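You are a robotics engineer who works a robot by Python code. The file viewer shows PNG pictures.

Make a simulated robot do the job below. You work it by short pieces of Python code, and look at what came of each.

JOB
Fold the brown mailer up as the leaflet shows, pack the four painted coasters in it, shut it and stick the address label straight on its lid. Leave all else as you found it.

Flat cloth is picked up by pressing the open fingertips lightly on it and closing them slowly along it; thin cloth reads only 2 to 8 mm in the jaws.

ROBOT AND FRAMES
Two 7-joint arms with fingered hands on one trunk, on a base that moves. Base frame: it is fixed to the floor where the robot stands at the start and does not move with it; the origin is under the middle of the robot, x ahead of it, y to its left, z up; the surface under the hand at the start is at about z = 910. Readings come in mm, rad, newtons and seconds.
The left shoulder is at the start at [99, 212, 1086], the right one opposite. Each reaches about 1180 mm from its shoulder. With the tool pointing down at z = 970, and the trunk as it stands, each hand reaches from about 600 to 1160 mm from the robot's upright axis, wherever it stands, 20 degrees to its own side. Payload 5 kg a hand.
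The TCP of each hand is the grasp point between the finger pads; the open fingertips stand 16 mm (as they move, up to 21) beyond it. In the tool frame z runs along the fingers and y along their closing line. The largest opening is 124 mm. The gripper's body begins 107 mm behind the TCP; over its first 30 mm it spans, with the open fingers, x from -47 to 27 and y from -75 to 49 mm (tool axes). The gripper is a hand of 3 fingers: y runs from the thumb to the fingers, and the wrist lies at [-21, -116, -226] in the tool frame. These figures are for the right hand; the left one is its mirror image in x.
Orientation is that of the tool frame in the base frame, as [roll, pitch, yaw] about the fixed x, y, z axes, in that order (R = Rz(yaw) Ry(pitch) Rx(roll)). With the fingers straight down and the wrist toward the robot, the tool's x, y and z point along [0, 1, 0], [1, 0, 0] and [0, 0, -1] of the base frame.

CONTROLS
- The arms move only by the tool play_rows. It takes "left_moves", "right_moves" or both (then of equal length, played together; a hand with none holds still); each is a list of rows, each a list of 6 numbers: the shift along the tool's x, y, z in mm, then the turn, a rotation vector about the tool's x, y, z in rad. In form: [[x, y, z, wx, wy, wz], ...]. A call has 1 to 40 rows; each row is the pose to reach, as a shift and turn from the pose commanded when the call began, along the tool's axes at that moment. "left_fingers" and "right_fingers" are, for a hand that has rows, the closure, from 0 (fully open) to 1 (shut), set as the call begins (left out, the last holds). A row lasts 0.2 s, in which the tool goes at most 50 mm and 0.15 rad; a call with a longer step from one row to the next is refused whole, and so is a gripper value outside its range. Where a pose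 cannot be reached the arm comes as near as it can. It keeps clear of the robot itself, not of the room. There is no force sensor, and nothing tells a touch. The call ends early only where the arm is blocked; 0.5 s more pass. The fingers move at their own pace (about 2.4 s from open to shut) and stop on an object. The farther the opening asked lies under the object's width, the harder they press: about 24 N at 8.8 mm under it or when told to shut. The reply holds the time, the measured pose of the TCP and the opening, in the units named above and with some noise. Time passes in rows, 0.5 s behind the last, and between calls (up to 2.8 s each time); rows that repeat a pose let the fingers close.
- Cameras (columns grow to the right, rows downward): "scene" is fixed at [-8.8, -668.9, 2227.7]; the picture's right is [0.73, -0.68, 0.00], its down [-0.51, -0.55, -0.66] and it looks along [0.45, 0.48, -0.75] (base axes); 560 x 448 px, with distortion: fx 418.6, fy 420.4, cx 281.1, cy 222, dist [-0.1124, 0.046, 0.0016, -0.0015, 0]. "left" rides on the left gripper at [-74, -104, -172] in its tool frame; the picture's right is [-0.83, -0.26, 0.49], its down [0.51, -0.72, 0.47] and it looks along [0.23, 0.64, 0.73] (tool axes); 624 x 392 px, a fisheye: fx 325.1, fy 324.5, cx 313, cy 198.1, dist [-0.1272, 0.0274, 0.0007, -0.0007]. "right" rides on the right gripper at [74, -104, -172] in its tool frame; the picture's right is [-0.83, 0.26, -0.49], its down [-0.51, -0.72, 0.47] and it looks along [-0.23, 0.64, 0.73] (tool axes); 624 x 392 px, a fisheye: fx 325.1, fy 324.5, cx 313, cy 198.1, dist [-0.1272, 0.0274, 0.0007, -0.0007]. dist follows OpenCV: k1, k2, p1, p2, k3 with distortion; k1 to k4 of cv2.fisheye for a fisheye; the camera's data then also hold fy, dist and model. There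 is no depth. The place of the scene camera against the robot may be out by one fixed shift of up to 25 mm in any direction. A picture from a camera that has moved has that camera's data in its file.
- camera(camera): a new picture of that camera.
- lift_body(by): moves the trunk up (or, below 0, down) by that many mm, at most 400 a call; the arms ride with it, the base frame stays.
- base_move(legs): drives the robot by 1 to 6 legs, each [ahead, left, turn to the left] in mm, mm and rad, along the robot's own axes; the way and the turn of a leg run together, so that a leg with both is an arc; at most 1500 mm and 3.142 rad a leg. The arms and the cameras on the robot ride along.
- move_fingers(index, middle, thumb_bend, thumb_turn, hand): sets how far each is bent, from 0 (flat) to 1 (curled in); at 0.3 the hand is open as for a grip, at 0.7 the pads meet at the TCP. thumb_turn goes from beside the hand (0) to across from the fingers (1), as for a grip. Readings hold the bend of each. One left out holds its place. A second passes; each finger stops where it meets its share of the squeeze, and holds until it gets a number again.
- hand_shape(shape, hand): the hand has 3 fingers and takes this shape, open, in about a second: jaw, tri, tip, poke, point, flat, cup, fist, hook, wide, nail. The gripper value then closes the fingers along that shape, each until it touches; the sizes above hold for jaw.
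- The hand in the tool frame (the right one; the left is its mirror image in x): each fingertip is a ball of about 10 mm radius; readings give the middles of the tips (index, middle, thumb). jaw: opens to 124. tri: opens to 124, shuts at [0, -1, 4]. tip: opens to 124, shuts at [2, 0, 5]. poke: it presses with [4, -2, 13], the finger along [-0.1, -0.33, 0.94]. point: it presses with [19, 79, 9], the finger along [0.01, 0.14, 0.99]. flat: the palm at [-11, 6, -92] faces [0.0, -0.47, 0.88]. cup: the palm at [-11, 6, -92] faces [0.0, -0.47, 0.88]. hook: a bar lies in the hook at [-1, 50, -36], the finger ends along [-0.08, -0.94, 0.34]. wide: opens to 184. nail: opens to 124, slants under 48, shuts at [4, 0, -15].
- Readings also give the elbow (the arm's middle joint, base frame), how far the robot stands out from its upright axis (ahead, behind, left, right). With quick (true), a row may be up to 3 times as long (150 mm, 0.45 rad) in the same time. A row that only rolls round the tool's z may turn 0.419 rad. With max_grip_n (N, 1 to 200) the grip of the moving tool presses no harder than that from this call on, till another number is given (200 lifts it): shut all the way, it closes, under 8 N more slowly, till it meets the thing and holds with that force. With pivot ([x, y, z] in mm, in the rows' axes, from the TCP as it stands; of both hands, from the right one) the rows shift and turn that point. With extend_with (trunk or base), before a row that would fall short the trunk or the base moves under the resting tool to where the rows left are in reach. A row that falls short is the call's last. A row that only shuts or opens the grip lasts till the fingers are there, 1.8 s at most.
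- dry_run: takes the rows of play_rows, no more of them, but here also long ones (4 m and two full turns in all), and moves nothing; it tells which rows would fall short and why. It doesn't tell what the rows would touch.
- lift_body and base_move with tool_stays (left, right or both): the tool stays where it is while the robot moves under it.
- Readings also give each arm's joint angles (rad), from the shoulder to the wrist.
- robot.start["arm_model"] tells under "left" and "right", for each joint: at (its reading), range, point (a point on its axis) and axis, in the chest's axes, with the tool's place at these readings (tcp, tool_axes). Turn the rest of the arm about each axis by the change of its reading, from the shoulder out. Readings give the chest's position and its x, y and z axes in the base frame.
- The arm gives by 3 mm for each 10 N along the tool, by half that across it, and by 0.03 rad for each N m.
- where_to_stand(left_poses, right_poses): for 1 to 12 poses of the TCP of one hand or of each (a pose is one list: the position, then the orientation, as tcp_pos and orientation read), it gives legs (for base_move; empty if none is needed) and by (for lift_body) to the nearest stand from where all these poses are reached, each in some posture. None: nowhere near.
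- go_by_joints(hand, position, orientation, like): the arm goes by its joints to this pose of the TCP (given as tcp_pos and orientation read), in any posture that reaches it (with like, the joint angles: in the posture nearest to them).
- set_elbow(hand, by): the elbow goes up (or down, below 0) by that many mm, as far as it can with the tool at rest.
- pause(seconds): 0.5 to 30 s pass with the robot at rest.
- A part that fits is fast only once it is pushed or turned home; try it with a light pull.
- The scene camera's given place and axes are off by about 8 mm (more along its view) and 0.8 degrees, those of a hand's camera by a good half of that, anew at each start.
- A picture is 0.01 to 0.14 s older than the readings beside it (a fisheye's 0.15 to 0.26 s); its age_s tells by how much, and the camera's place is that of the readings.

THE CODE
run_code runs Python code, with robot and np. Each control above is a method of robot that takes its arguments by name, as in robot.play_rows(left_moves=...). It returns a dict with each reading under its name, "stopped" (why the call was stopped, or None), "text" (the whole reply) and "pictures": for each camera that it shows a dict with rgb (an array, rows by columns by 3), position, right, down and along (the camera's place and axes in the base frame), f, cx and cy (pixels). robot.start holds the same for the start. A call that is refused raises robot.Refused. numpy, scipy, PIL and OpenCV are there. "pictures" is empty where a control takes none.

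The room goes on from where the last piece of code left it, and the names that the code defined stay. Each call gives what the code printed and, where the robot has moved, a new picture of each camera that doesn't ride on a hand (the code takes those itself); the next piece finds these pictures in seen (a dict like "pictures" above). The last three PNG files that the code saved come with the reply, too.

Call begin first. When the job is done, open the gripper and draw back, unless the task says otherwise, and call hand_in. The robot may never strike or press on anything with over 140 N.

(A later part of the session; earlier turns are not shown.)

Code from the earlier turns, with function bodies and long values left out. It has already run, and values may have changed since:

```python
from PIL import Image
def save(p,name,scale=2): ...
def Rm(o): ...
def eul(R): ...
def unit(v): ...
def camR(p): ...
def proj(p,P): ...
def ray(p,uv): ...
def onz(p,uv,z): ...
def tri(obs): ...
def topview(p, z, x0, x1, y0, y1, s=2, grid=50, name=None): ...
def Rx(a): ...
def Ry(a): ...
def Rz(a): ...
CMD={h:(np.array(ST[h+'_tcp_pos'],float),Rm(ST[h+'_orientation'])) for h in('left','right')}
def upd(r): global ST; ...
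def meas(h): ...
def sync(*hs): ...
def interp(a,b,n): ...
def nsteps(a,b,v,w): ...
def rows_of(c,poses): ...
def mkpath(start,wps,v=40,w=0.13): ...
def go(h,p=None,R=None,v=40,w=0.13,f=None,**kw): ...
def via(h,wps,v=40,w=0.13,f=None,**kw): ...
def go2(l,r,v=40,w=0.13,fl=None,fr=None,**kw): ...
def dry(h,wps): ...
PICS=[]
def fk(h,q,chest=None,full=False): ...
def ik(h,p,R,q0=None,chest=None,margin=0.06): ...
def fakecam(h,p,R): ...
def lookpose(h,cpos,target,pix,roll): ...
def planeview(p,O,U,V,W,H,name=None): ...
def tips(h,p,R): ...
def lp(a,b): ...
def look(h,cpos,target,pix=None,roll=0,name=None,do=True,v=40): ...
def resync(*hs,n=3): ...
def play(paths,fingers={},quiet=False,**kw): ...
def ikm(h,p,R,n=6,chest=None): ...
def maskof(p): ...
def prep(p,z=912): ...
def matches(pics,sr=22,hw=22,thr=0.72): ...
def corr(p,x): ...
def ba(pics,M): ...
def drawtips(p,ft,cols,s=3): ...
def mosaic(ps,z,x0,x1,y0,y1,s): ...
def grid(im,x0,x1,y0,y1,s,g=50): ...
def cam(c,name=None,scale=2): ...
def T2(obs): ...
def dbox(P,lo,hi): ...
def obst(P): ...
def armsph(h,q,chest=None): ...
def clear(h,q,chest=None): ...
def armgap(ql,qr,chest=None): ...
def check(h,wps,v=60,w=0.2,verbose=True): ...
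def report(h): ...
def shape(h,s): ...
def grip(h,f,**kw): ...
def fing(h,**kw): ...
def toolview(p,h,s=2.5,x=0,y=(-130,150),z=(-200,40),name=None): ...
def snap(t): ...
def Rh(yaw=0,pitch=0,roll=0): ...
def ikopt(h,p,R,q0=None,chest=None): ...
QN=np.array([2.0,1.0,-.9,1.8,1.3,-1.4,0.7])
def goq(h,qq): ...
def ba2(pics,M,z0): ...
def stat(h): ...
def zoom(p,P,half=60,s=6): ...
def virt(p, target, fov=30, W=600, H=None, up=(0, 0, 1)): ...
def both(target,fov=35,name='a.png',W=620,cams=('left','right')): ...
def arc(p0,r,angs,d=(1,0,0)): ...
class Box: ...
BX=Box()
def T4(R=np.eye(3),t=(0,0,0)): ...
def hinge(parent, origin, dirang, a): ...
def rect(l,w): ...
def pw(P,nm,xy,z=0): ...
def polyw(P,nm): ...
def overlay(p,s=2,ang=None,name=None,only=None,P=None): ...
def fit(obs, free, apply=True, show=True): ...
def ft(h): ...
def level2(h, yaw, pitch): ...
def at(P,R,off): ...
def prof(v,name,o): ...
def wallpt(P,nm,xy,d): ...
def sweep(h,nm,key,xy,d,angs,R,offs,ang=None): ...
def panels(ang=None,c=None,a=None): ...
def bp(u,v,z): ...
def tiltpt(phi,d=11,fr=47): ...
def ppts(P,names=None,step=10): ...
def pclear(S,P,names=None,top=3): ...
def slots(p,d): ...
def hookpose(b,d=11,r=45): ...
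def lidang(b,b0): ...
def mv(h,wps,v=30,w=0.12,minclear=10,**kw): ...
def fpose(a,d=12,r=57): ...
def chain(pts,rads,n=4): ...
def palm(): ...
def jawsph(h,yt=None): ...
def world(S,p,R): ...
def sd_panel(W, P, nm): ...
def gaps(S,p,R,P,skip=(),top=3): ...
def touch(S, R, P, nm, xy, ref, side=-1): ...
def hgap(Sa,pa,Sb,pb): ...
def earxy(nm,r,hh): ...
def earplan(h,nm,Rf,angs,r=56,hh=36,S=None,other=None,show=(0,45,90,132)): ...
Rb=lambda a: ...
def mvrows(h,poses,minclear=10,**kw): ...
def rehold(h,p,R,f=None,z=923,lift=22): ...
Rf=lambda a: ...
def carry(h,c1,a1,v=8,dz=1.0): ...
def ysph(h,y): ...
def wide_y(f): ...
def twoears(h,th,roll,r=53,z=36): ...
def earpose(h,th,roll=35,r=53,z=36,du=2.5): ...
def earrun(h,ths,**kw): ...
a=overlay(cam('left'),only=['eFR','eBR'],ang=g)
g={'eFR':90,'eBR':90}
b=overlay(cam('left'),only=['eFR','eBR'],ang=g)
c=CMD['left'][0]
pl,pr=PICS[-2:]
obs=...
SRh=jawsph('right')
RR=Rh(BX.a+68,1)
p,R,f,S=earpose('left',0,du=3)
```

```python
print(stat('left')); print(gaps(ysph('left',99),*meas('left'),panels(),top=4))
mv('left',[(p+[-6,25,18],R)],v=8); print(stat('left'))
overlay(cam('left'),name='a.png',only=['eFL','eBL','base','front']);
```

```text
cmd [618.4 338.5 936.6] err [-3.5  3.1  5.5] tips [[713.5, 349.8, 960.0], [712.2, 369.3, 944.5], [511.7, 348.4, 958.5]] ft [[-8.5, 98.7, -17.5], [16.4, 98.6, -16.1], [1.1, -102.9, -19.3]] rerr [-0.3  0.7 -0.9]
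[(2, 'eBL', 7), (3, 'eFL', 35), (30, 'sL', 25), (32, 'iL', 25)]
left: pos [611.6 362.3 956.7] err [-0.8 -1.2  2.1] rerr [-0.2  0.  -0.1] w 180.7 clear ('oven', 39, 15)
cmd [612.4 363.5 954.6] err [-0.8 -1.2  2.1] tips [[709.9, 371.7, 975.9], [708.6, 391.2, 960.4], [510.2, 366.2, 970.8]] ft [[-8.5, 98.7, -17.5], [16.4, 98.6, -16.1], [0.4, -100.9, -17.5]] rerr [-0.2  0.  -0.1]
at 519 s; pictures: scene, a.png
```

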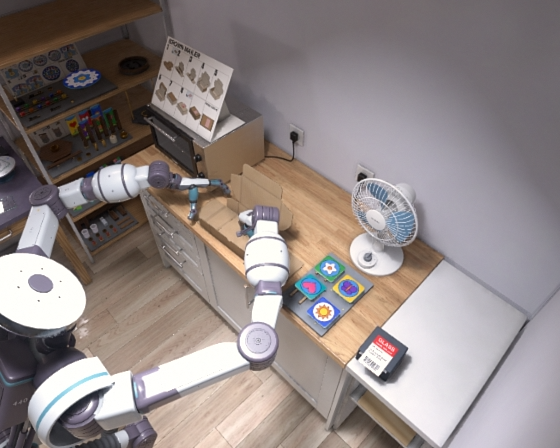

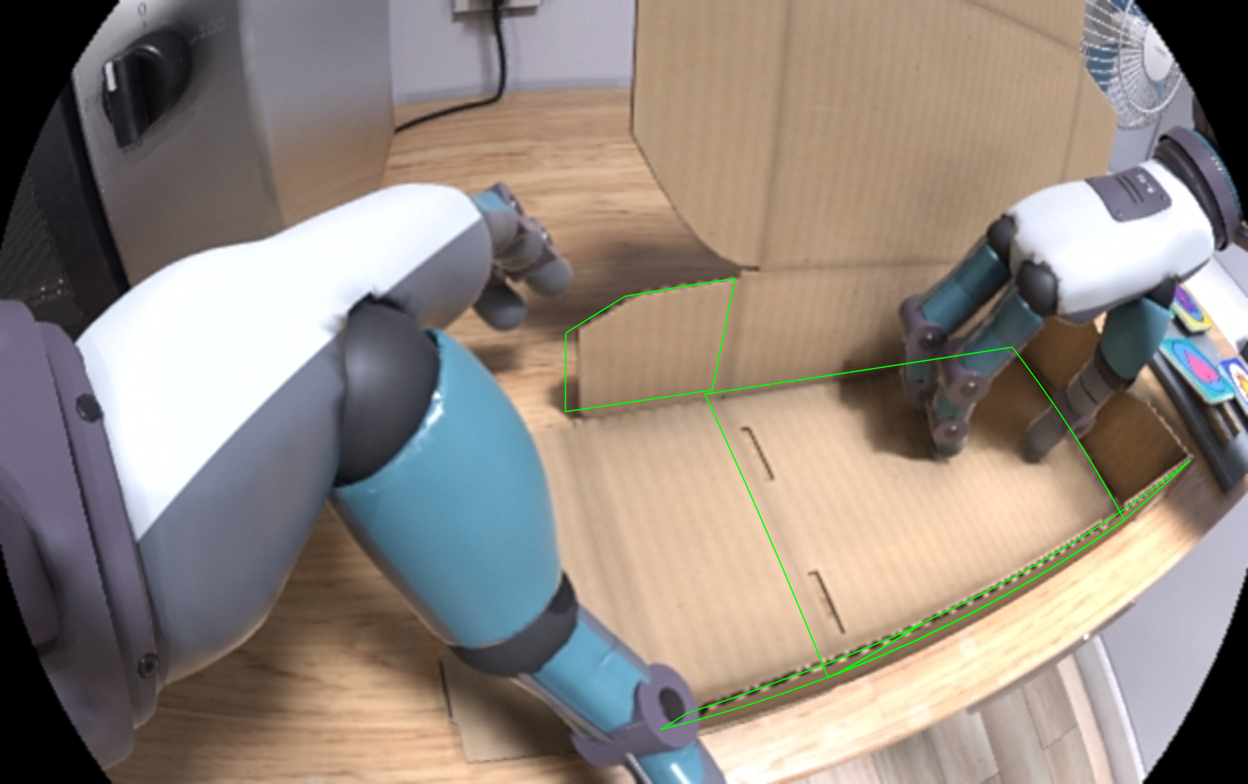

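```python
pl=PICS[-1]
obs=slots(pl,{(54,1):(747,428),(24,1):(771,480),(-24,1):(815,572),(-54,1):(842,633)})+[(pl,'back',(67.5,112),(741,276)),(pl,'front',(67.5,112),(1190,458))]
d=fit(obs,['x','y','a'])
p,R,f,S=earpose('left',0,du=-3,z=38); print(gaps(ysph('left',101),p,R,panels(),top=3))
mv('left',[(p+[0,30,3],R)],v=8,f=0,quiet=True); mv('left',[(p,R)],v=5); print(stat('left'))
earrun('left',[5,10,15],du=-2); earrun('left',[20,28,36,44,52,60],du=-1,r=52)
overlay(cam('left'),name='a.png',only=['eFL','eBL','base','front'],ang={'eFL':60,'eBL':60});
```

```text
{'x': 623.9, 'y': 171.3, 'a': 5.0} res [-1.6  0.1 -0.7 -0.2 -0.6 -0.4  0.  -0.3  3.2  2.3  1.1 -0.7]
[(0, 'eBL', 7), (4, 'eFL', 34), (29, 'sL', 25)]
left: pos [606.9 330.8 939.6] err [-0.6 -1.5  1. ] rerr [-0.1 -0.2  0.2] w 184.0 clear ('oven', 67, 15)
cmd [607.5 332.3 938.6] err [-0.6 -1.5  1. ] tips [[706.4, 344.0, 961.3], [705.5, 363.6, 945.9], [502.8, 333.0, 955.8]] ft [[-9.0, 100.4, -19.9], [15.9, 101.2, -18.5], [0.1, -103.4, -20.2]] rerr [-0.1 -0.2  0.2]
left: pos [607.6 340.  947.2] err [-0.1 -1.2 -0.1] rerr [-0.1 -0.4 -0.2] w 107.6 clear ('oven', 60, 15)
left: pos [608.2 324.9 950.2] err [-1.4  0.2  1.1] rerr [-0.1 -0.2 -0.4] w 49.3 clear ('oven', 78, 15)
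at 532 s; pictures: scene, a.png
```

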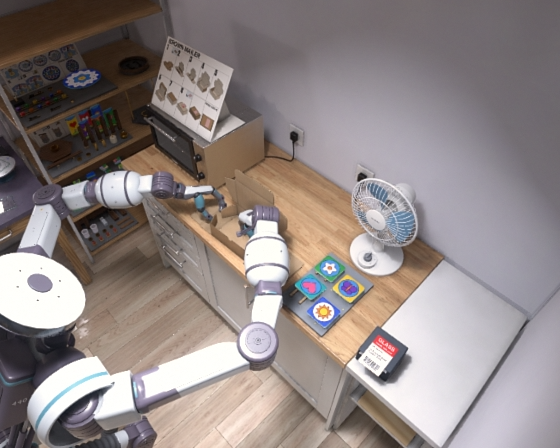

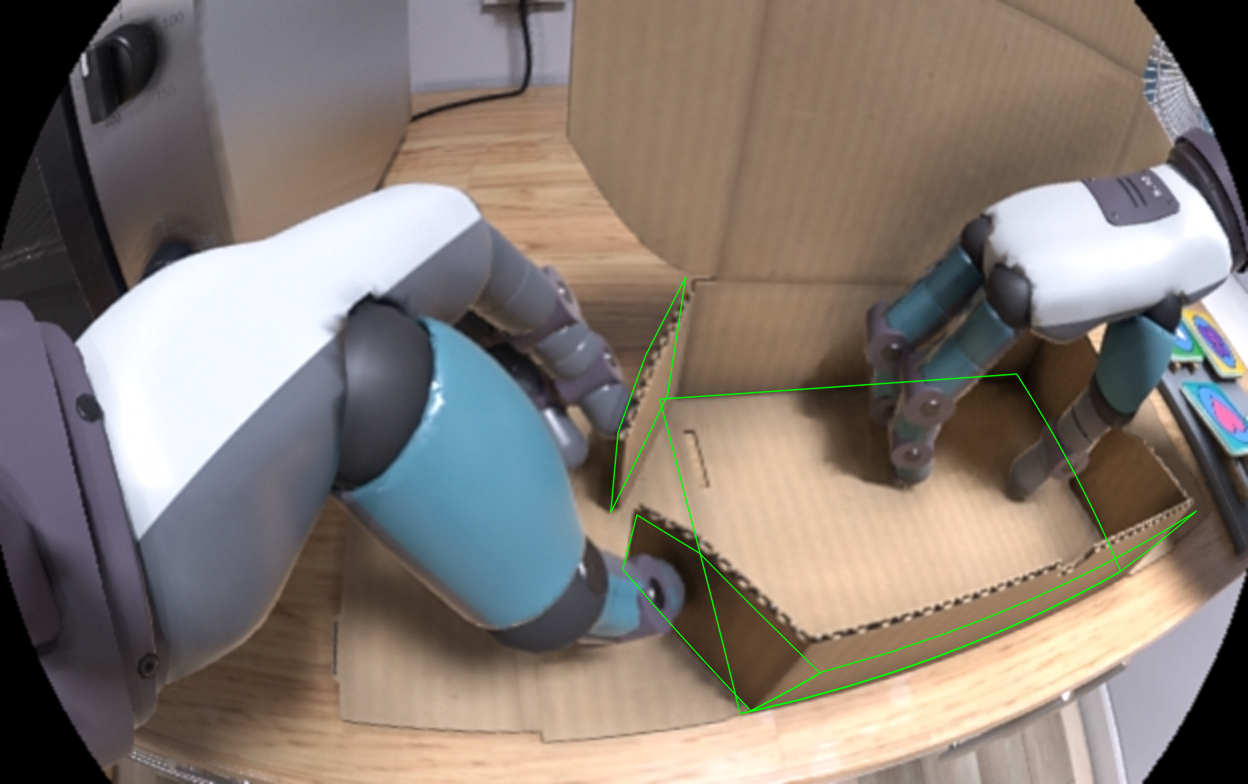

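```python
BX.c=BX.c+[0,-2]
earrun('left',[66,74,82,90,98,106,114,122,129,135,135],du=1,r=52)
g={'eFL':135,'eBL':135}; a=overlay(cam('right'),only=['eFL','eBL'],ang=g)
earrun('left',[120,105,90,78],du=1,r=52); mv('left',[(CMD['left'][0]+[0,25,5],None)],v=10,quiet=True); upd(robot.pause(seconds=2))
g={'eFL':90,'eBL':90}; b=overlay(cam('right'),only=['eFL','eBL'],ang=g); c=overlay(cam('left'),only=['eFL','eBL','base','front'],ang=g); Image.fromarray(np.hstack([a[:504,300:800],b[:504,300:800],c[280:,600:1100]])).save('a.png')
```

```text
left: pos [615.8 257.9 950.6] err [-1.3 -0.5  1.5] rerr [ 0.1 -0.1  0.2] w 36.4 clear ('counter', 95, 15)
left: pos [612.7 307.1 950.2] err [ 0.1 -2.   1. ] rerr [-0.1  0.1  0.2] w 29.9 clear ('oven', 91, 15)
at 551 s; pictures: scene, a.png
```

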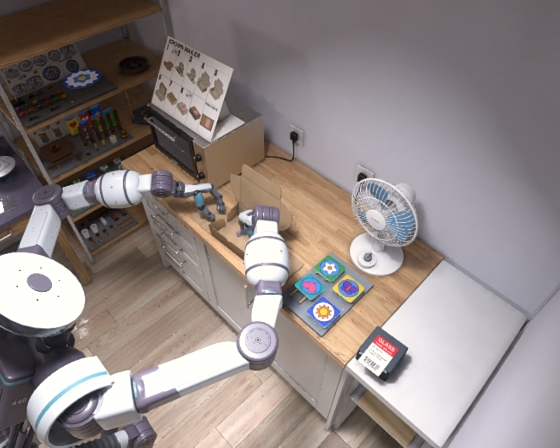

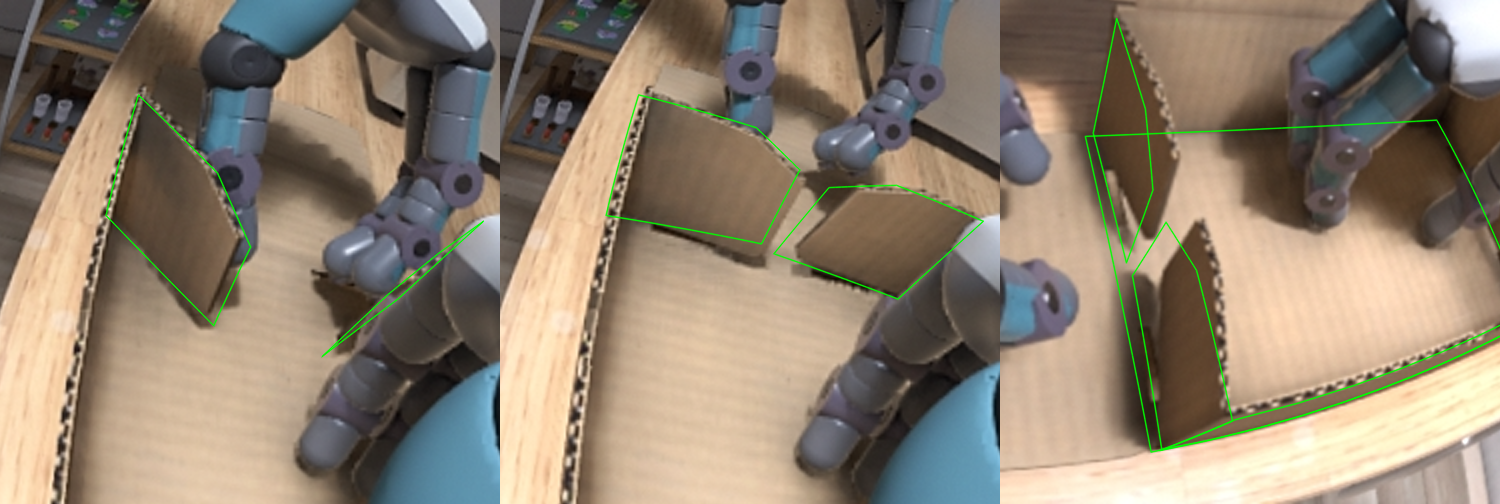

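```python
BX.ang.update(eFL=98,eBL=98,front=85,back=86)
rp=[p for p in PICS if p['cam']=='right']
pa=min(rp,key=lambda p:np.linalg.norm(p['tcp'][0]-[500,40,1040])); pb=min(rp,key=lambda p:np.linalg.norm(p['tcp'][0]-[502.6,-0.9,1122.8]))
print(tri([(pa,np.array((449,662))/2),(pb,np.array((376,648))/2)]),tri([(pa,np.array((541,731))/2),(pb,np.array((446,720))/2)]))
mv('left',[(CMD['left'][0]+[-10,5,80],None),((480,370,1090),Rh(-30,10))],v=20,quiet=True)
c=CMD['right'][0]; go('right',c+[0,0,20],v=5,quiet=True); mv('right',[(c+[-8,0,100],None)],v=20,quiet=True)
shape('left','nail'); grip('left',0.62); fing('left',index=1.0,middle=1.0); fing('left',index=1.0,middle=1.0)
Rg=Rh(BX.a,3); g0=pw(panels(),'front',(49,32))
mv('right',[(g0+[0,0,65],Rg)],v=20); mv('right',[(g0,Rg)],v=10)
a=overlay(cam('right'),only=['base','front'])[300:,300:900]
grip('right',1.0); b=overlay(cam('right'),only=['base','front'])[300:,300:900]
Image.fromarray(np.hstack([a,b])).save('a.png')
```

```text
(array([521.04 ,  44.197, 825.606]), [0.034119689496043624, 0.034119689496071436]) (array([524.867, -30.427, 817.972]), [1.069146769381464, 1.0691467693815875])
left nail [0.3, 0.91, 0.32, 0.97] [[0.3, 71.1, 3.2], [13.5, -3.6, -53.3], [-0.2, -71.6, 3.2]] 119.4 
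left grip 0.62 [0.64, 0.93, 0.44, 1.0] [[-3.4, 33.1, -14.2], [13.1, -4.6, -57.0], [-3.3, -35.1, -16.7]] 47.5
left [0.81, 1.0, 0.44, 1.0] [[-8.6, 1.7, -29.1], [14.1, -8.7, -69.0], [-3.3, -35.1, -16.7]] 
left [0.96, 1.0, 0.44, 1.0] [[-8.0, -14.1, -62.0], [14.1, -8.7, -69.0], [-3.3, -35.1, -16.7]] 
right: pos [ 548.1  127.5 1024.5] err [-0.6 -3.1 -0.3] rerr [ 0.2 -0.1 -0.1] w 51.5 clear ('counter', 196, 15)
right: pos [549.2 128.2 959.2] err [ 0.5 -2.4 -0.6] rerr [-0.1  0.1 -0.1] w 51.5 clear ('counter', 131, 15)
right grip 1.0 [0.71, 0.71, 0.69, 1.0] [[8.2, 7.3, 3.6], [-15.9, 5.9, 5.7], [-0.4, -12.2, 3.5]] 0.8
at 571 s; pictures: scene, a.png
```

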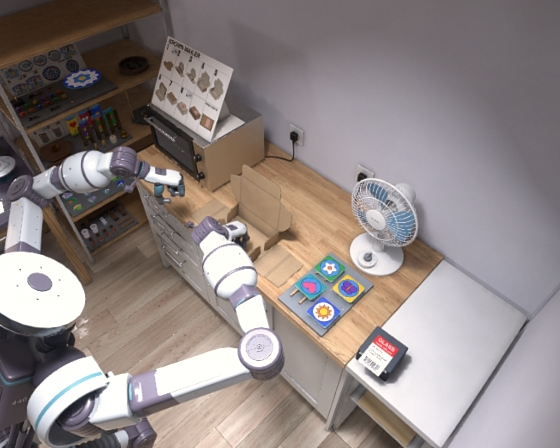

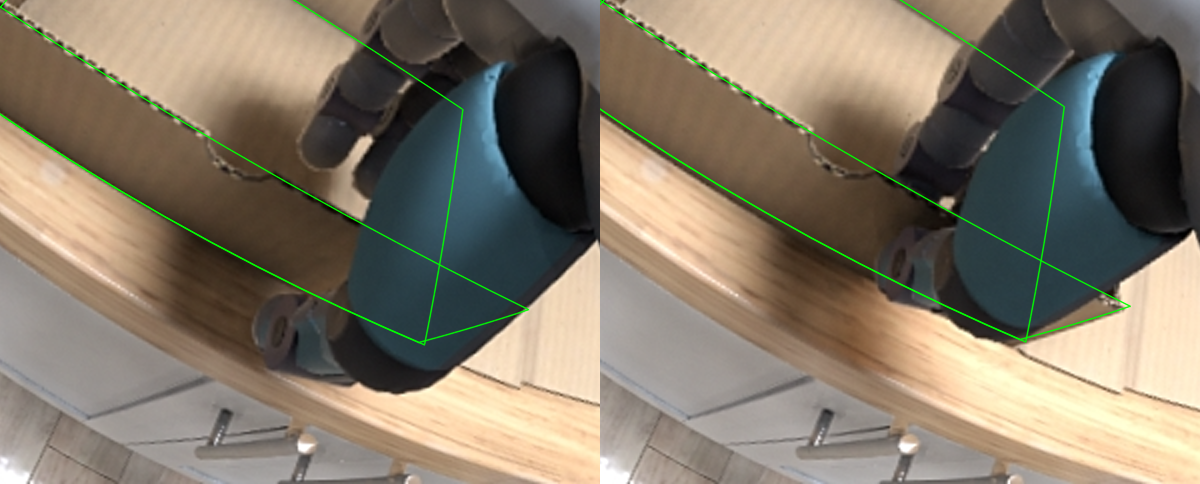

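```python
carry('right',(547,172),1.2,v=5,dz=0)
grip('right',0.72); mv('right',[(CMD['right'][0]+[0,0,60],None)],v=15,quiet=True)
RR=Rh(BX.a+68,1); mv('right',[(bp(5,-35,1020),RR)],v=20,quiet=True)
overlay(cam('left'),name='a.png'); overlay(cam('right'),name='b.png');
```

```text
right: pos [470.4 138.2 960.4] err [ 1.  -0.2  0.6] rerr [-0.1 -0.3  0.1] w 0.0 clear ('counter', 143, 15)
right grip 0.72 [0.6, 0.59, 0.58, 1.0] [[8.3, 25.9, 4.3], [-16.6, 27.3, 4.7], [0.0, -27.6, 3.2]] 36.5
at 581 s; pictures: scene, a.png, b.png
```

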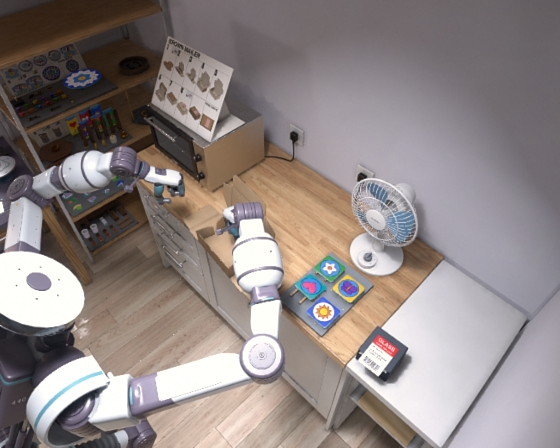

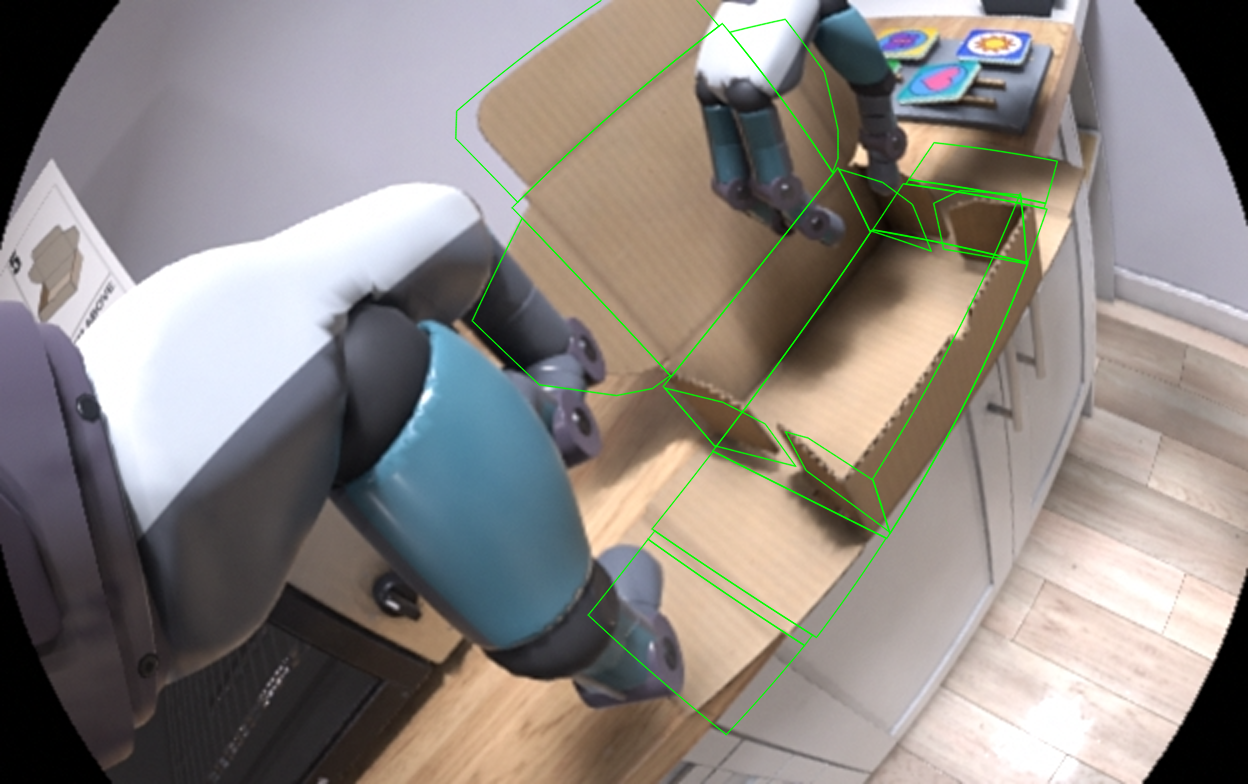

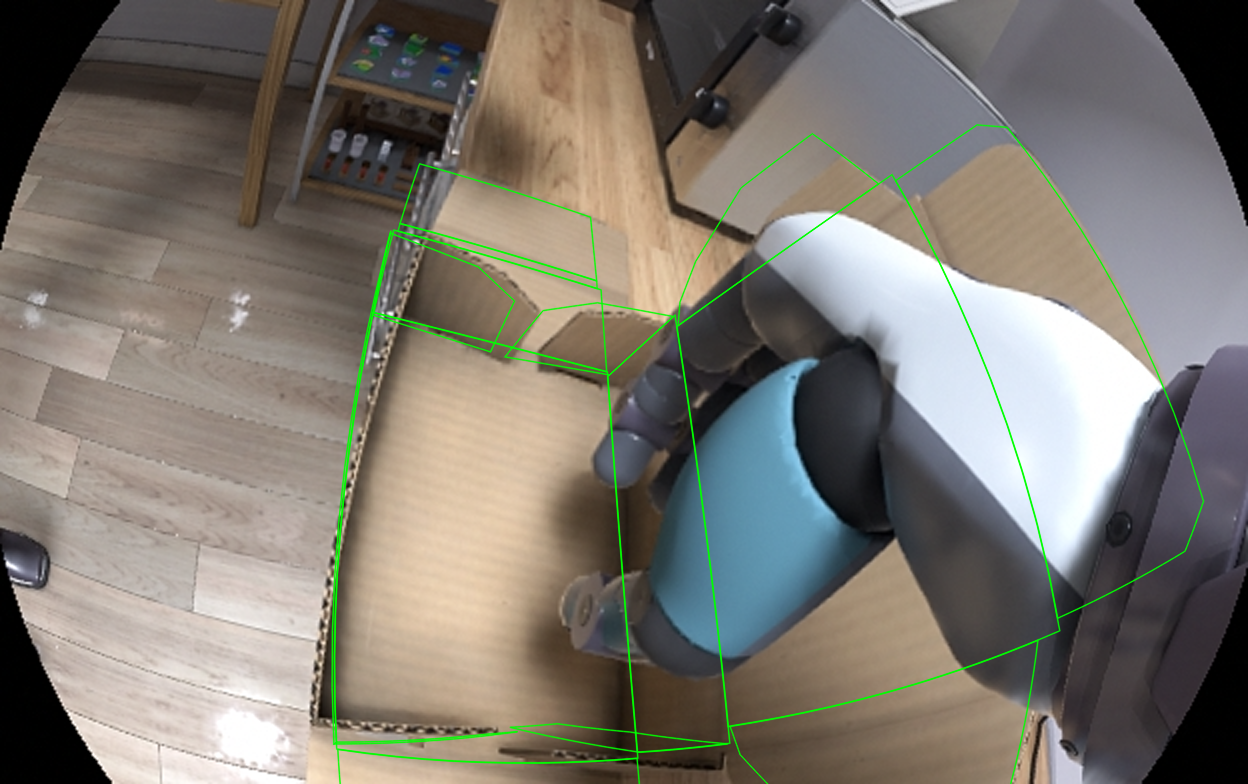

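```python
pl,pr=PICS[-2:]
obs=[(pl,'front',(67.5,-112),(846,481)),(pl,'back',(67.5,112),(664,368)),(pl,'front',(67.5,112),(1029,202)),(pl,'iR',(65.5,-68.5),(1082,169)),(pl,'base',(74,-113),(886,231)),(pl,'lid',(144.5,104),(522,196)),(pl,'front',(67.5,-9),(952,336)),
(pr,'front',(67.5,112),(314,719)),(pr,'front',(67.5,-112),(425,238)),(pr,'iL',(65.5,68.5),(456,177)),(pr,'iL',(65.5,-68.5),(626,231)),(pr,'base',(74,-113),(622,735)),(pr,'back',(67.5,-112),(724,768)),(pr,'lid',(144.5,104),(917,194))]
d=fit(obs,['x','y','a','front','back','lid'])
Rg=Rh(BX.a,3); g0=pw(panels(),'front',(49,-24))
mv('right',[(g0+[0,0,65],Rg)],v=20,f=0.6,quiet=True); mv('right',[(g0,Rg)],v=10,quiet=True)
grip('right',1.0,max_grip_n=24); carry('right',(546,172),2.0,v=3,dz=0); grip('right',0.72)
overlay(cam('left'),name='a.png');
```

```text
{'x': 549.1, 'y': 170.9, 'a': -4.6, 'front': 86.0, 'back': 81.7, 'lid': 1.3} res [-2.4 -1.7 -4.2 -0.5 -1.  -0.4 -2.2  0.2 -1.1 -2.1 -1.4 -2.2 -0.9 -3.8 -1.6  0.1 -2.  -4.3 -0.  -3.5 -1.6  2.6 -0.4 17.  -1.1 -2.4 -2.5  1.2]
right grip 1.0 [0.71, 0.71, 0.69, 1.0] [[7.0, 6.9, 4.7], [-14.7, 5.8, 4.0], [-0.1, -10.6, 3.3]] 1.9
right: pos [468.7 189.8 960. ] err [ 0.9 -3.5  0.1] rerr [ 0.  -0.3 -0.2] w 0.9 clear ('counter', 145, 15)
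right grip 0.72 [0.59, 0.59, 0.59, 1.0] [[7.6, 27.6, 4.7], [-15.1, 26.5, 5.6], [0.4, -29.3, 3.8]] 32.8
at 591 s; pictures: scene, a.png
```

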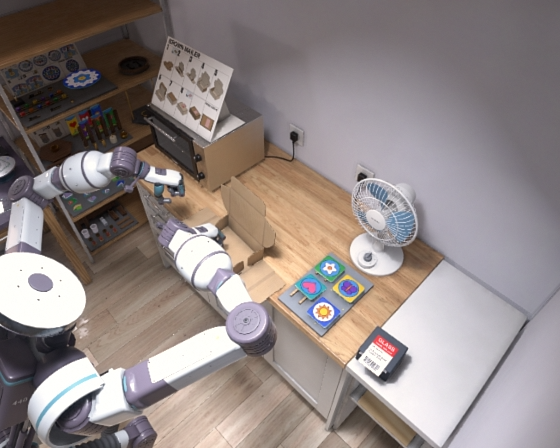

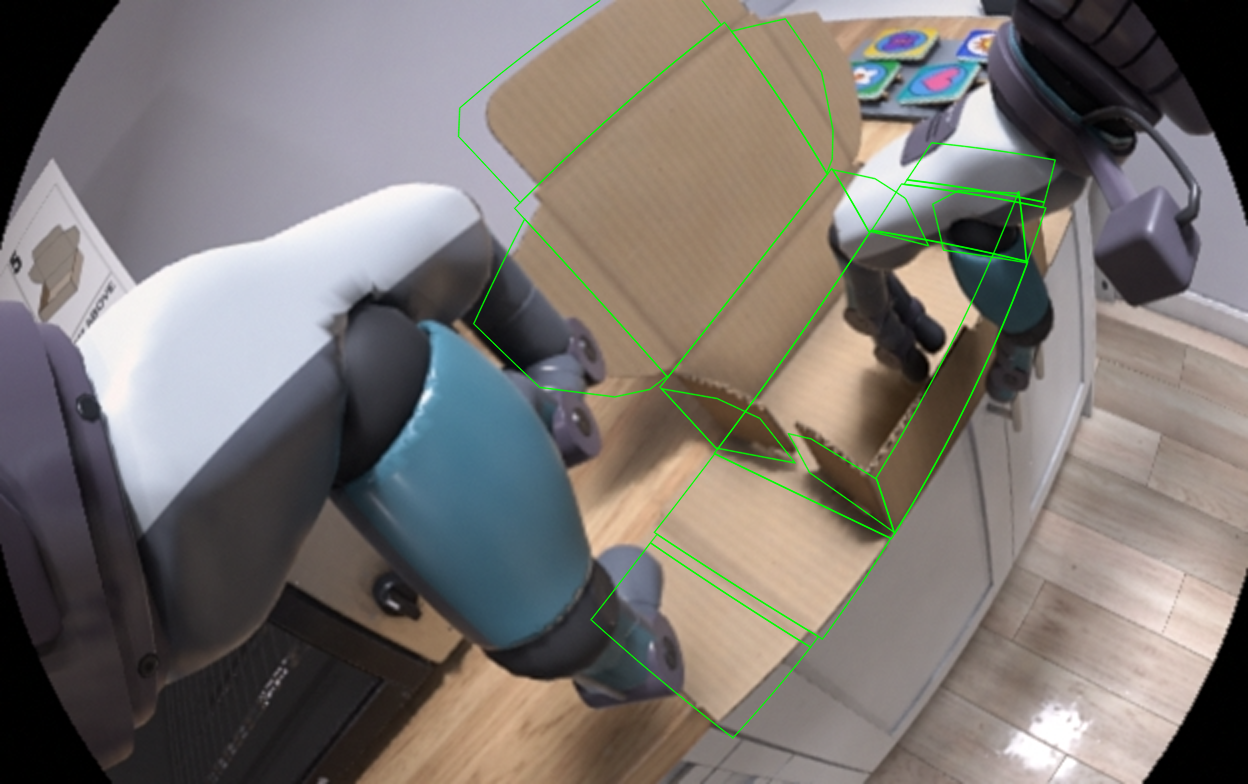

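```python
pl=PICS[-1]
obs=[(pl,'front',(67.5,-112),(868,474)),(pl,'back',(67.5,112),(678,372)),(pl,'iL',(65.5,68.5),(718,720)),(pl,'lid',(144.5,104),(534,197)),(pl,'lid',(144.5,-104),(751,14)),(pl,'back',(67.5,-112),(858,162)),(pl,'base',(-74,113),(889,538))]
d=fit(obs,['x','y','a','front','back'])
Rg=Rh(BX.a,3); g0=pw(panels(),'front',(49,-62))
mv('right',[(CMD['right'][0]+[0,0,45],None),(g0+[0,0,45],Rg),(g0,Rg)],v=12,quiet=True)
grip('right',1.0); mv('right',[(g0+[-13,0,0],Rz(7)@Rg)],v=2,w=0.02); grip('right',0.72)
BX.a+=4; BX.c=BX.c+[-5,2]
overlay(cam('left'),name='a.png');
```

```text
{'x': 536.9, 'y': 166.6, 'a': -2.8, 'front': 89.6, 'back': 81.7} res [-0.3  0.6 -3.1 -0.2 -0.2  2.8 -1.  -3.2  0.8 -1.5 -0.5 -0.5  1.5 -1.3]
right grip 1.0 [0.71, 0.71, 0.69, 1.0] [[7.7, 6.4, 5.3], [-16.2, 7.5, 4.8], [0.5, -11.7, 3.1]] 0.4
right: pos [454.3 231.2 959.3] err [ 1.6 -1.  -0.7] rerr [-0.2  0.1 -0.3] w 0.4 clear ('counter', 149, 15)
right grip 0.72 [0.59, 0.59, 0.58, 1.0] [[7.9, 25.4, 5.1], [-15.2, 27.9, 4.6], [0.1, -29.1, 3.2]] 36.4
at 599 s; pictures: scene, a.png
```

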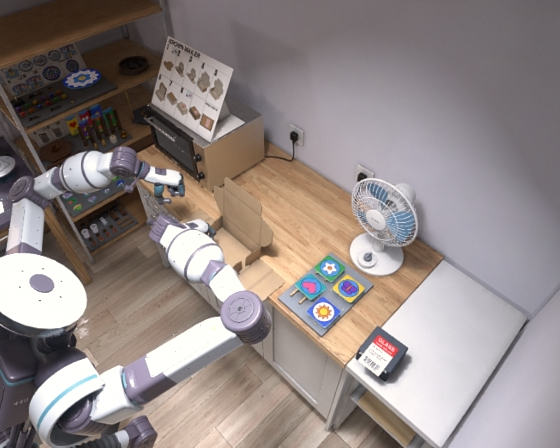

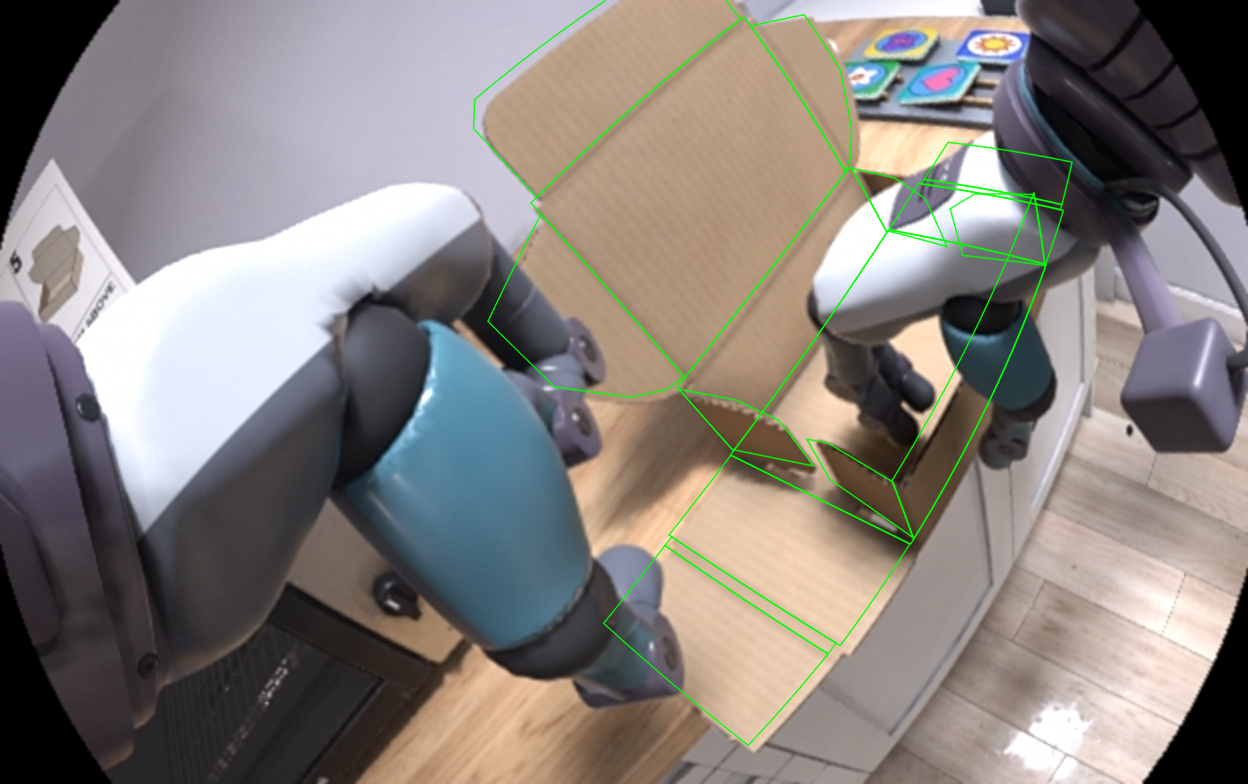

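```python
BX.a=2.2; BX.c=np.array([530.,170.])
RR=Rh(BX.a+70,1)
mv('right',[(CMD['right'][0]+[0,0,55],None),(bp(10,-20,1020),RR),(bp(18,-25,1000),RR),(bp(18,-25,938),RR)],v=18,quiet=True); go('right',bp(18,-25,921),v=3,quiet=True); print(stat('right'))
def nailsph(h):
    t=ft(h)[2].copy(); t[0]=abs(t[0])
    S=chain([(0,-35,-125),(2,-58,-62),(3,-62,-20),t],[20,15,12,10.5])+chain([(9,45,-98),(9,33,-36),(9,2,-46),(8,-7,-70)],[12,12,12,10.5])+chain([(-15,50,-100),(-15,30,-32),(-15,0,-44),(-14,-9,-70)],[12,12,12,10.5])
    S=np.array(S+palm()+[np.r_[74,-104,-172,24],np.r_[-18,-100,-205,48]])
    if h=='left': S[:,0]*=-1
    return S
def sideang(k,s,s0=0): e=min(1,(s-s0)/30); return {'s'+k:s,'r'+k:14*e,'i'+k:12*e}
def sidepose(h,s,d=12,back=0):
    k='L' if h=='left' else 'R'; sg=1 if h=='left' else -1; R=Rh(BX.a,20)
    return (at(pw(panels(sideang(k,s)),'i'+k,(52,sg*(55+back)),-d),R,ft(h)[2]),R)
SN=nailsph('left')
for s in (0,15,30,60,90):
    p,R=sidepose('left',s); q,e=ikopt('left',p,R,q0=QN); print(s,p.round(),tips('left',p,R)[2].round(),round(e),clear('left',q),gaps(SN,p,R,panels(sideang('L',s)),top=3),hgap(SN,(p,R),jawsph('right'),meas('right')))
```

```text
cmd [548.9 145.7 921. ] err [ 1.  -2.1  7.3] tips [[550.2, 170.2, 923.3], [572.9, 165.5, 923.9], [541.2, 118.2, 923.8]] ft [[7.9, 25.4, 5.1], [-15.2, 27.9, 4.6], [0.5, -26.9, 4.3]] rerr [-0.7  0.   0. ]
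0 [504. 415. 895.] [466. 410. 899.] 0 ('counter', 74, 15) [(0, 'iL', 12), (40, 'rL', 6), (46, 'sL', 6)] 196
15 [504. 411. 941.] [466. 407. 945.] 0 ('counter', 114, 15) [(0, 'iL', 12), (40, 'rL', 9), (46, 'sL', 8)] 193
30 [505. 391. 982.] [467. 386. 986.] 0 ('counter', 151, 15) [(0, 'iL', 12), (37, 'rL', 8), (44, 'sL', 8)] 172
60 [ 507.  339. 1024.] [ 469.  335. 1027.] 0 ('counter', 190, 15) [(0, 'iL', 10), (35, 'rL', 8), (42, 'sL', 8)] 127
90 [ 510.  274. 1034.] [ 471.  270. 1037.] 0 ('counter', 199, 15) [(-2, 'iL', 10), (35, 'rL', 8), (40, 'front', 8)] 73
at 605 s; pictures: scene
```

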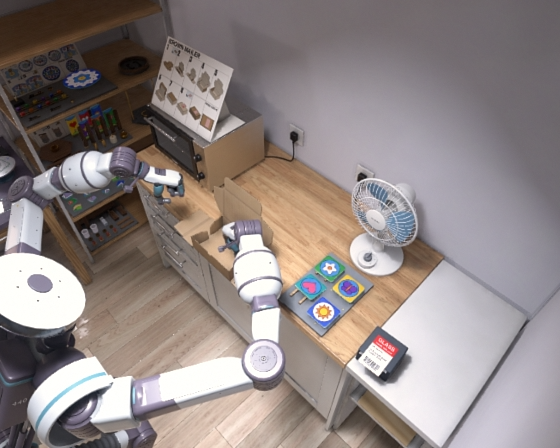

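```python
p,R=sidepose('left',0,17,32)
mv('left',[(p+[-25,0,90],R),(p,R)],v=20); mv('left',[sidepose('left',0,17)],v=8,quiet=True)
mvrows('left',[sidepose('left',s) for s in np.r_[np.arange(0,30,2),np.arange(30,51,3)]])
g=sideang('L',48); overlay(cam('left'),name='a.png',ang=g,only=['sL','rL','iL','base']);
```

```text
left: pos [470.4 412.5 892.4] err [-1.9 -0.9  2.1] rerr [ 0.1 -0.   0. ] w 45.5 clear ('counter', 95, 15)
left: pos [ 506.2  362.1 1011.7] err [-0.1 -0.3  1.3] rerr [ 0.1 -0.1  0. ] w 46.1 clear ('counter', 180, 15)
at 615 s; pictures: scene, a.png
```

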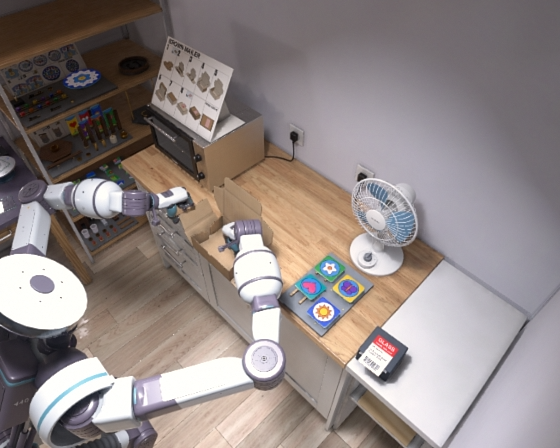

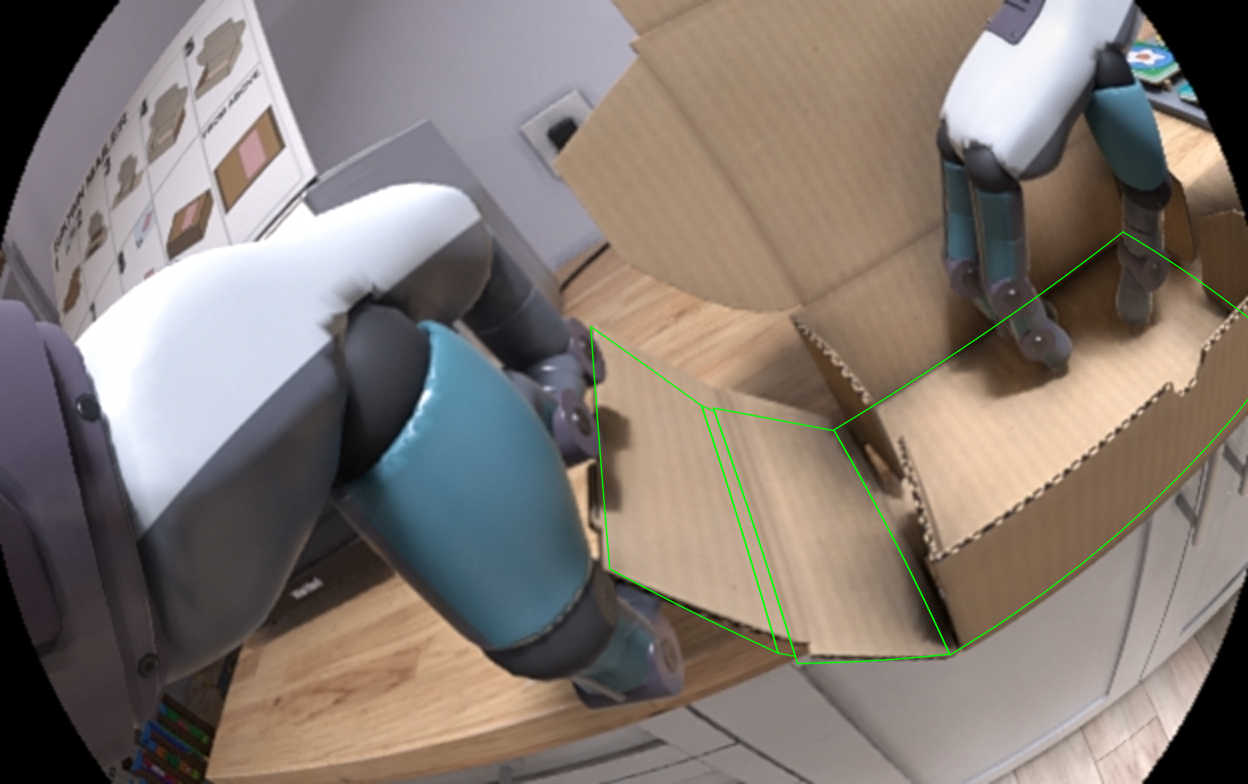

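```python
mvrows('left',[sidepose('left',s) for s in list(np.arange(50,90.1,2.5))+[90,90]])
g=sideang('L',90); a=overlay(cam('left'),ang=g,only=['sL','rL','iL','base'])
mvrows('left',[sidepose('left',s) for s in np.arange(86,33,-4)],quiet=True); upd(robot.pause(seconds=1))
b=overlay(cam('left'),ang={'sL':55},only=['sL','rL','iL','base'])
Image.fromarray(np.hstack([a[:,450:1150],b[:,450:1150]])).save('a.png')
```

```text
left: pos [ 508.9  273.3 1036.5] err [-0.3  0.2  2.3] rerr [ 0.2 -0.   0. ] w 45.6 clear ('counter', 201, 15)
at 623 s; pictures: scene, a.png
```

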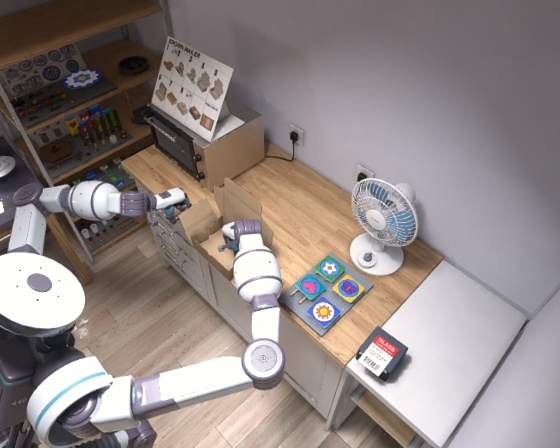

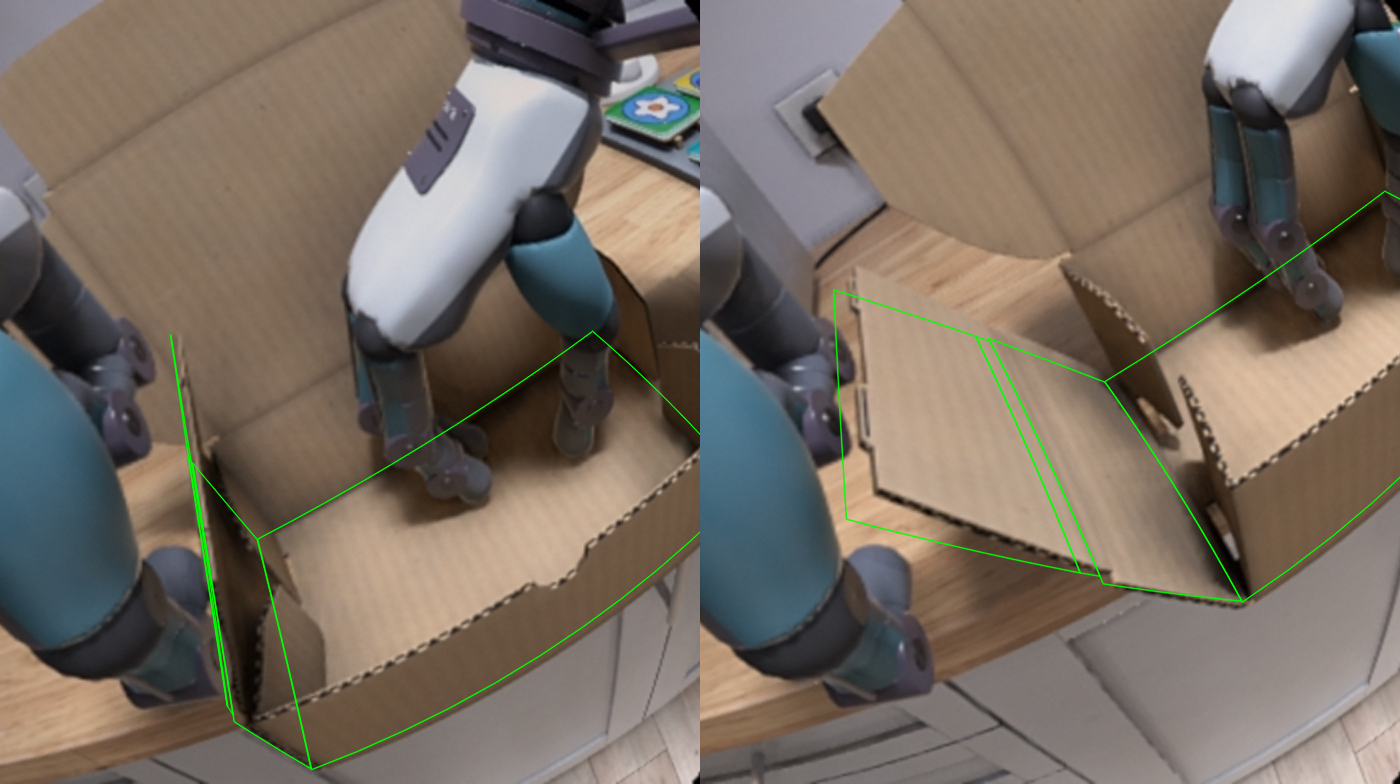

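```python
BX.ang.update(sL=58,rL=3,iL=3)
mv('left',[(CMD['left'][0]+[-45,10,0],None),(CMD['left'][0]+[-60,0,110],None),((430,330,1120),Rh(-30,10))],v=20,quiet=True)
c=CMD['right'][0]; go('right',c+[0,0,20],v=5,quiet=True); mv('right',[(c+[-10,0,110],None),((450,-60,1060),Rh(10,15))],v=20,quiet=True)
shape('left','jaw'); grip('left',0.72)
shape('right','nail'); grip('right',0.62); fing('right',index=1.0,middle=1.0); fing('right',index=1.0,middle=1.0)
RL=Rh(BX.a-70,1); print(gaps(jawsph('left'),bp(18,25,929),RL,panels(),skip=('base',)))
mv('left',[(bp(5,25,1090),RL),(bp(18,25,1000),RL),(bp(18,25,938),RL)],v=18,quiet=True); go('left',bp(18,25,921),v=3,quiet=True); print(stat('left'))
overlay(cam('right'),name='a.png',only=['sR','rR','iR','base','front']);
```

```text
left jaw [0.33, 0.33, 0.33, 0.97] [[-8.2, 64.9, 5.9], [14.3, 66.6, 5.1], [0.3, -70.4, 2.6]] 115.8 
left grip 0.72 [0.59, 0.59, 0.59, 1.0] [[-8.4, 26.6, 4.8], [15.0, 26.8, 4.1], [-0.1, -28.7, 4.7]] 35.4
right nail [0.3, 0.9, 0.2, 0.98] [[0.0, 70.6, 2.6], [-12.8, -4.5, -52.3], [0.3, -72.1, 2.1]] 119.2 
right grip 0.62 [0.64, 0.93, 0.45, 1.0] [[2.7, 34.2, -14.1], [-13.0, -5.4, -56.0], [3.2, -34.3, -16.2]] 49.0
right [0.8, 1.0, 0.44, 1.0] [[9.2, 2.7, -27.4], [-13.9, -9.5, -68.8], [3.4, -35.3, -15.7]] 
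right [0.96, 1.0, 0.44, 1.0] [[7.9, -14.0, -60.9], [-13.9, -9.5, -68.8], [3.4, -35.3, -15.7]] 
[(19, 'back', 17), (21, 'lid', 17), (27, 'eBL', 31)]
cmd [547.  195.7 921. ] err [-1.8 -1.6  7.8] tips [[547.6, 166.3, 924.3], [569.3, 175.0, 925.0], [535.0, 220.5, 925.0]] ft [[-8.4, 26.6, 4.8], [15.0, 26.8, 4.1], [0.7, -28.3, 3.4]] rerr [0.2 0.2 0.3]
at 646 s; pictures: scene, a.png
```

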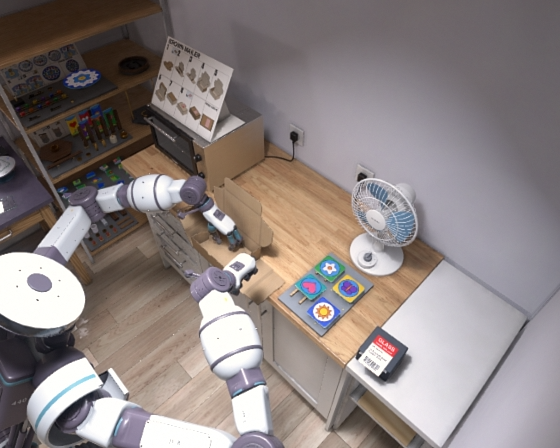

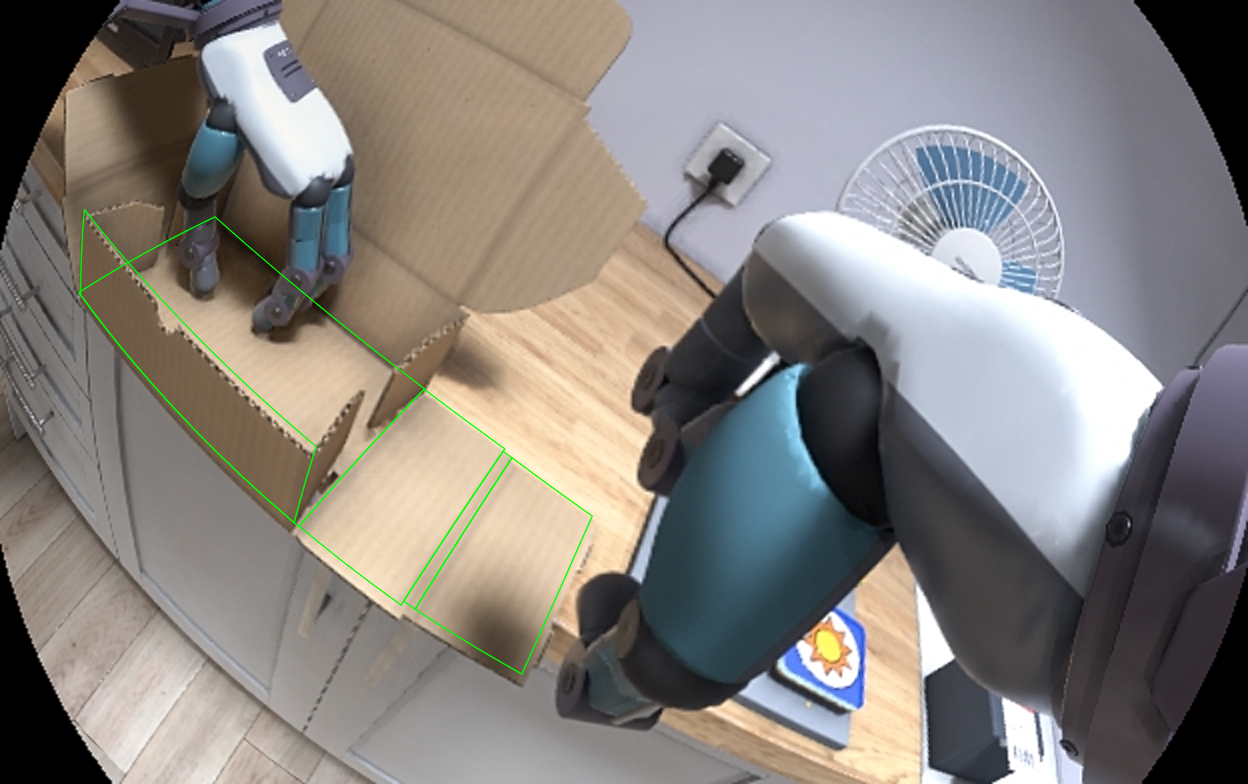

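```python
BX.c=BX.c+[-2,-2]
p,R=sidepose('right',0,17,32)
mv('right',[(p+[-25,0,90],R),(p,R)],v=20); mv('right',[sidepose('right',0,17)],v=8,quiet=True)
mvrows('right',[sidepose('right',s) for s in np.r_[np.arange(0,30,2),np.arange(30,51,3)]])
g=sideang('R',48); a=overlay(cam('right'),ang=g,only=['sR','rR','iR','base']); Image.fromarray(a[:,:800]).save('a.png')
```

```text
right: pos [488.1 -81.3 892.2] err [-0.9 -2.1  0.9] rerr [-0.   0.1  0.2] w 46.4 clear ('coasters', 82, 15)
right: pos [ 520.2  -26.3 1010.8] err [ 1.2 -0.6 -0.6] rerr [-0.1 -0.   0.1] w 46.5 clear ('coasters', 165, 15)
at 656 s; pictures: scene, a.png
```

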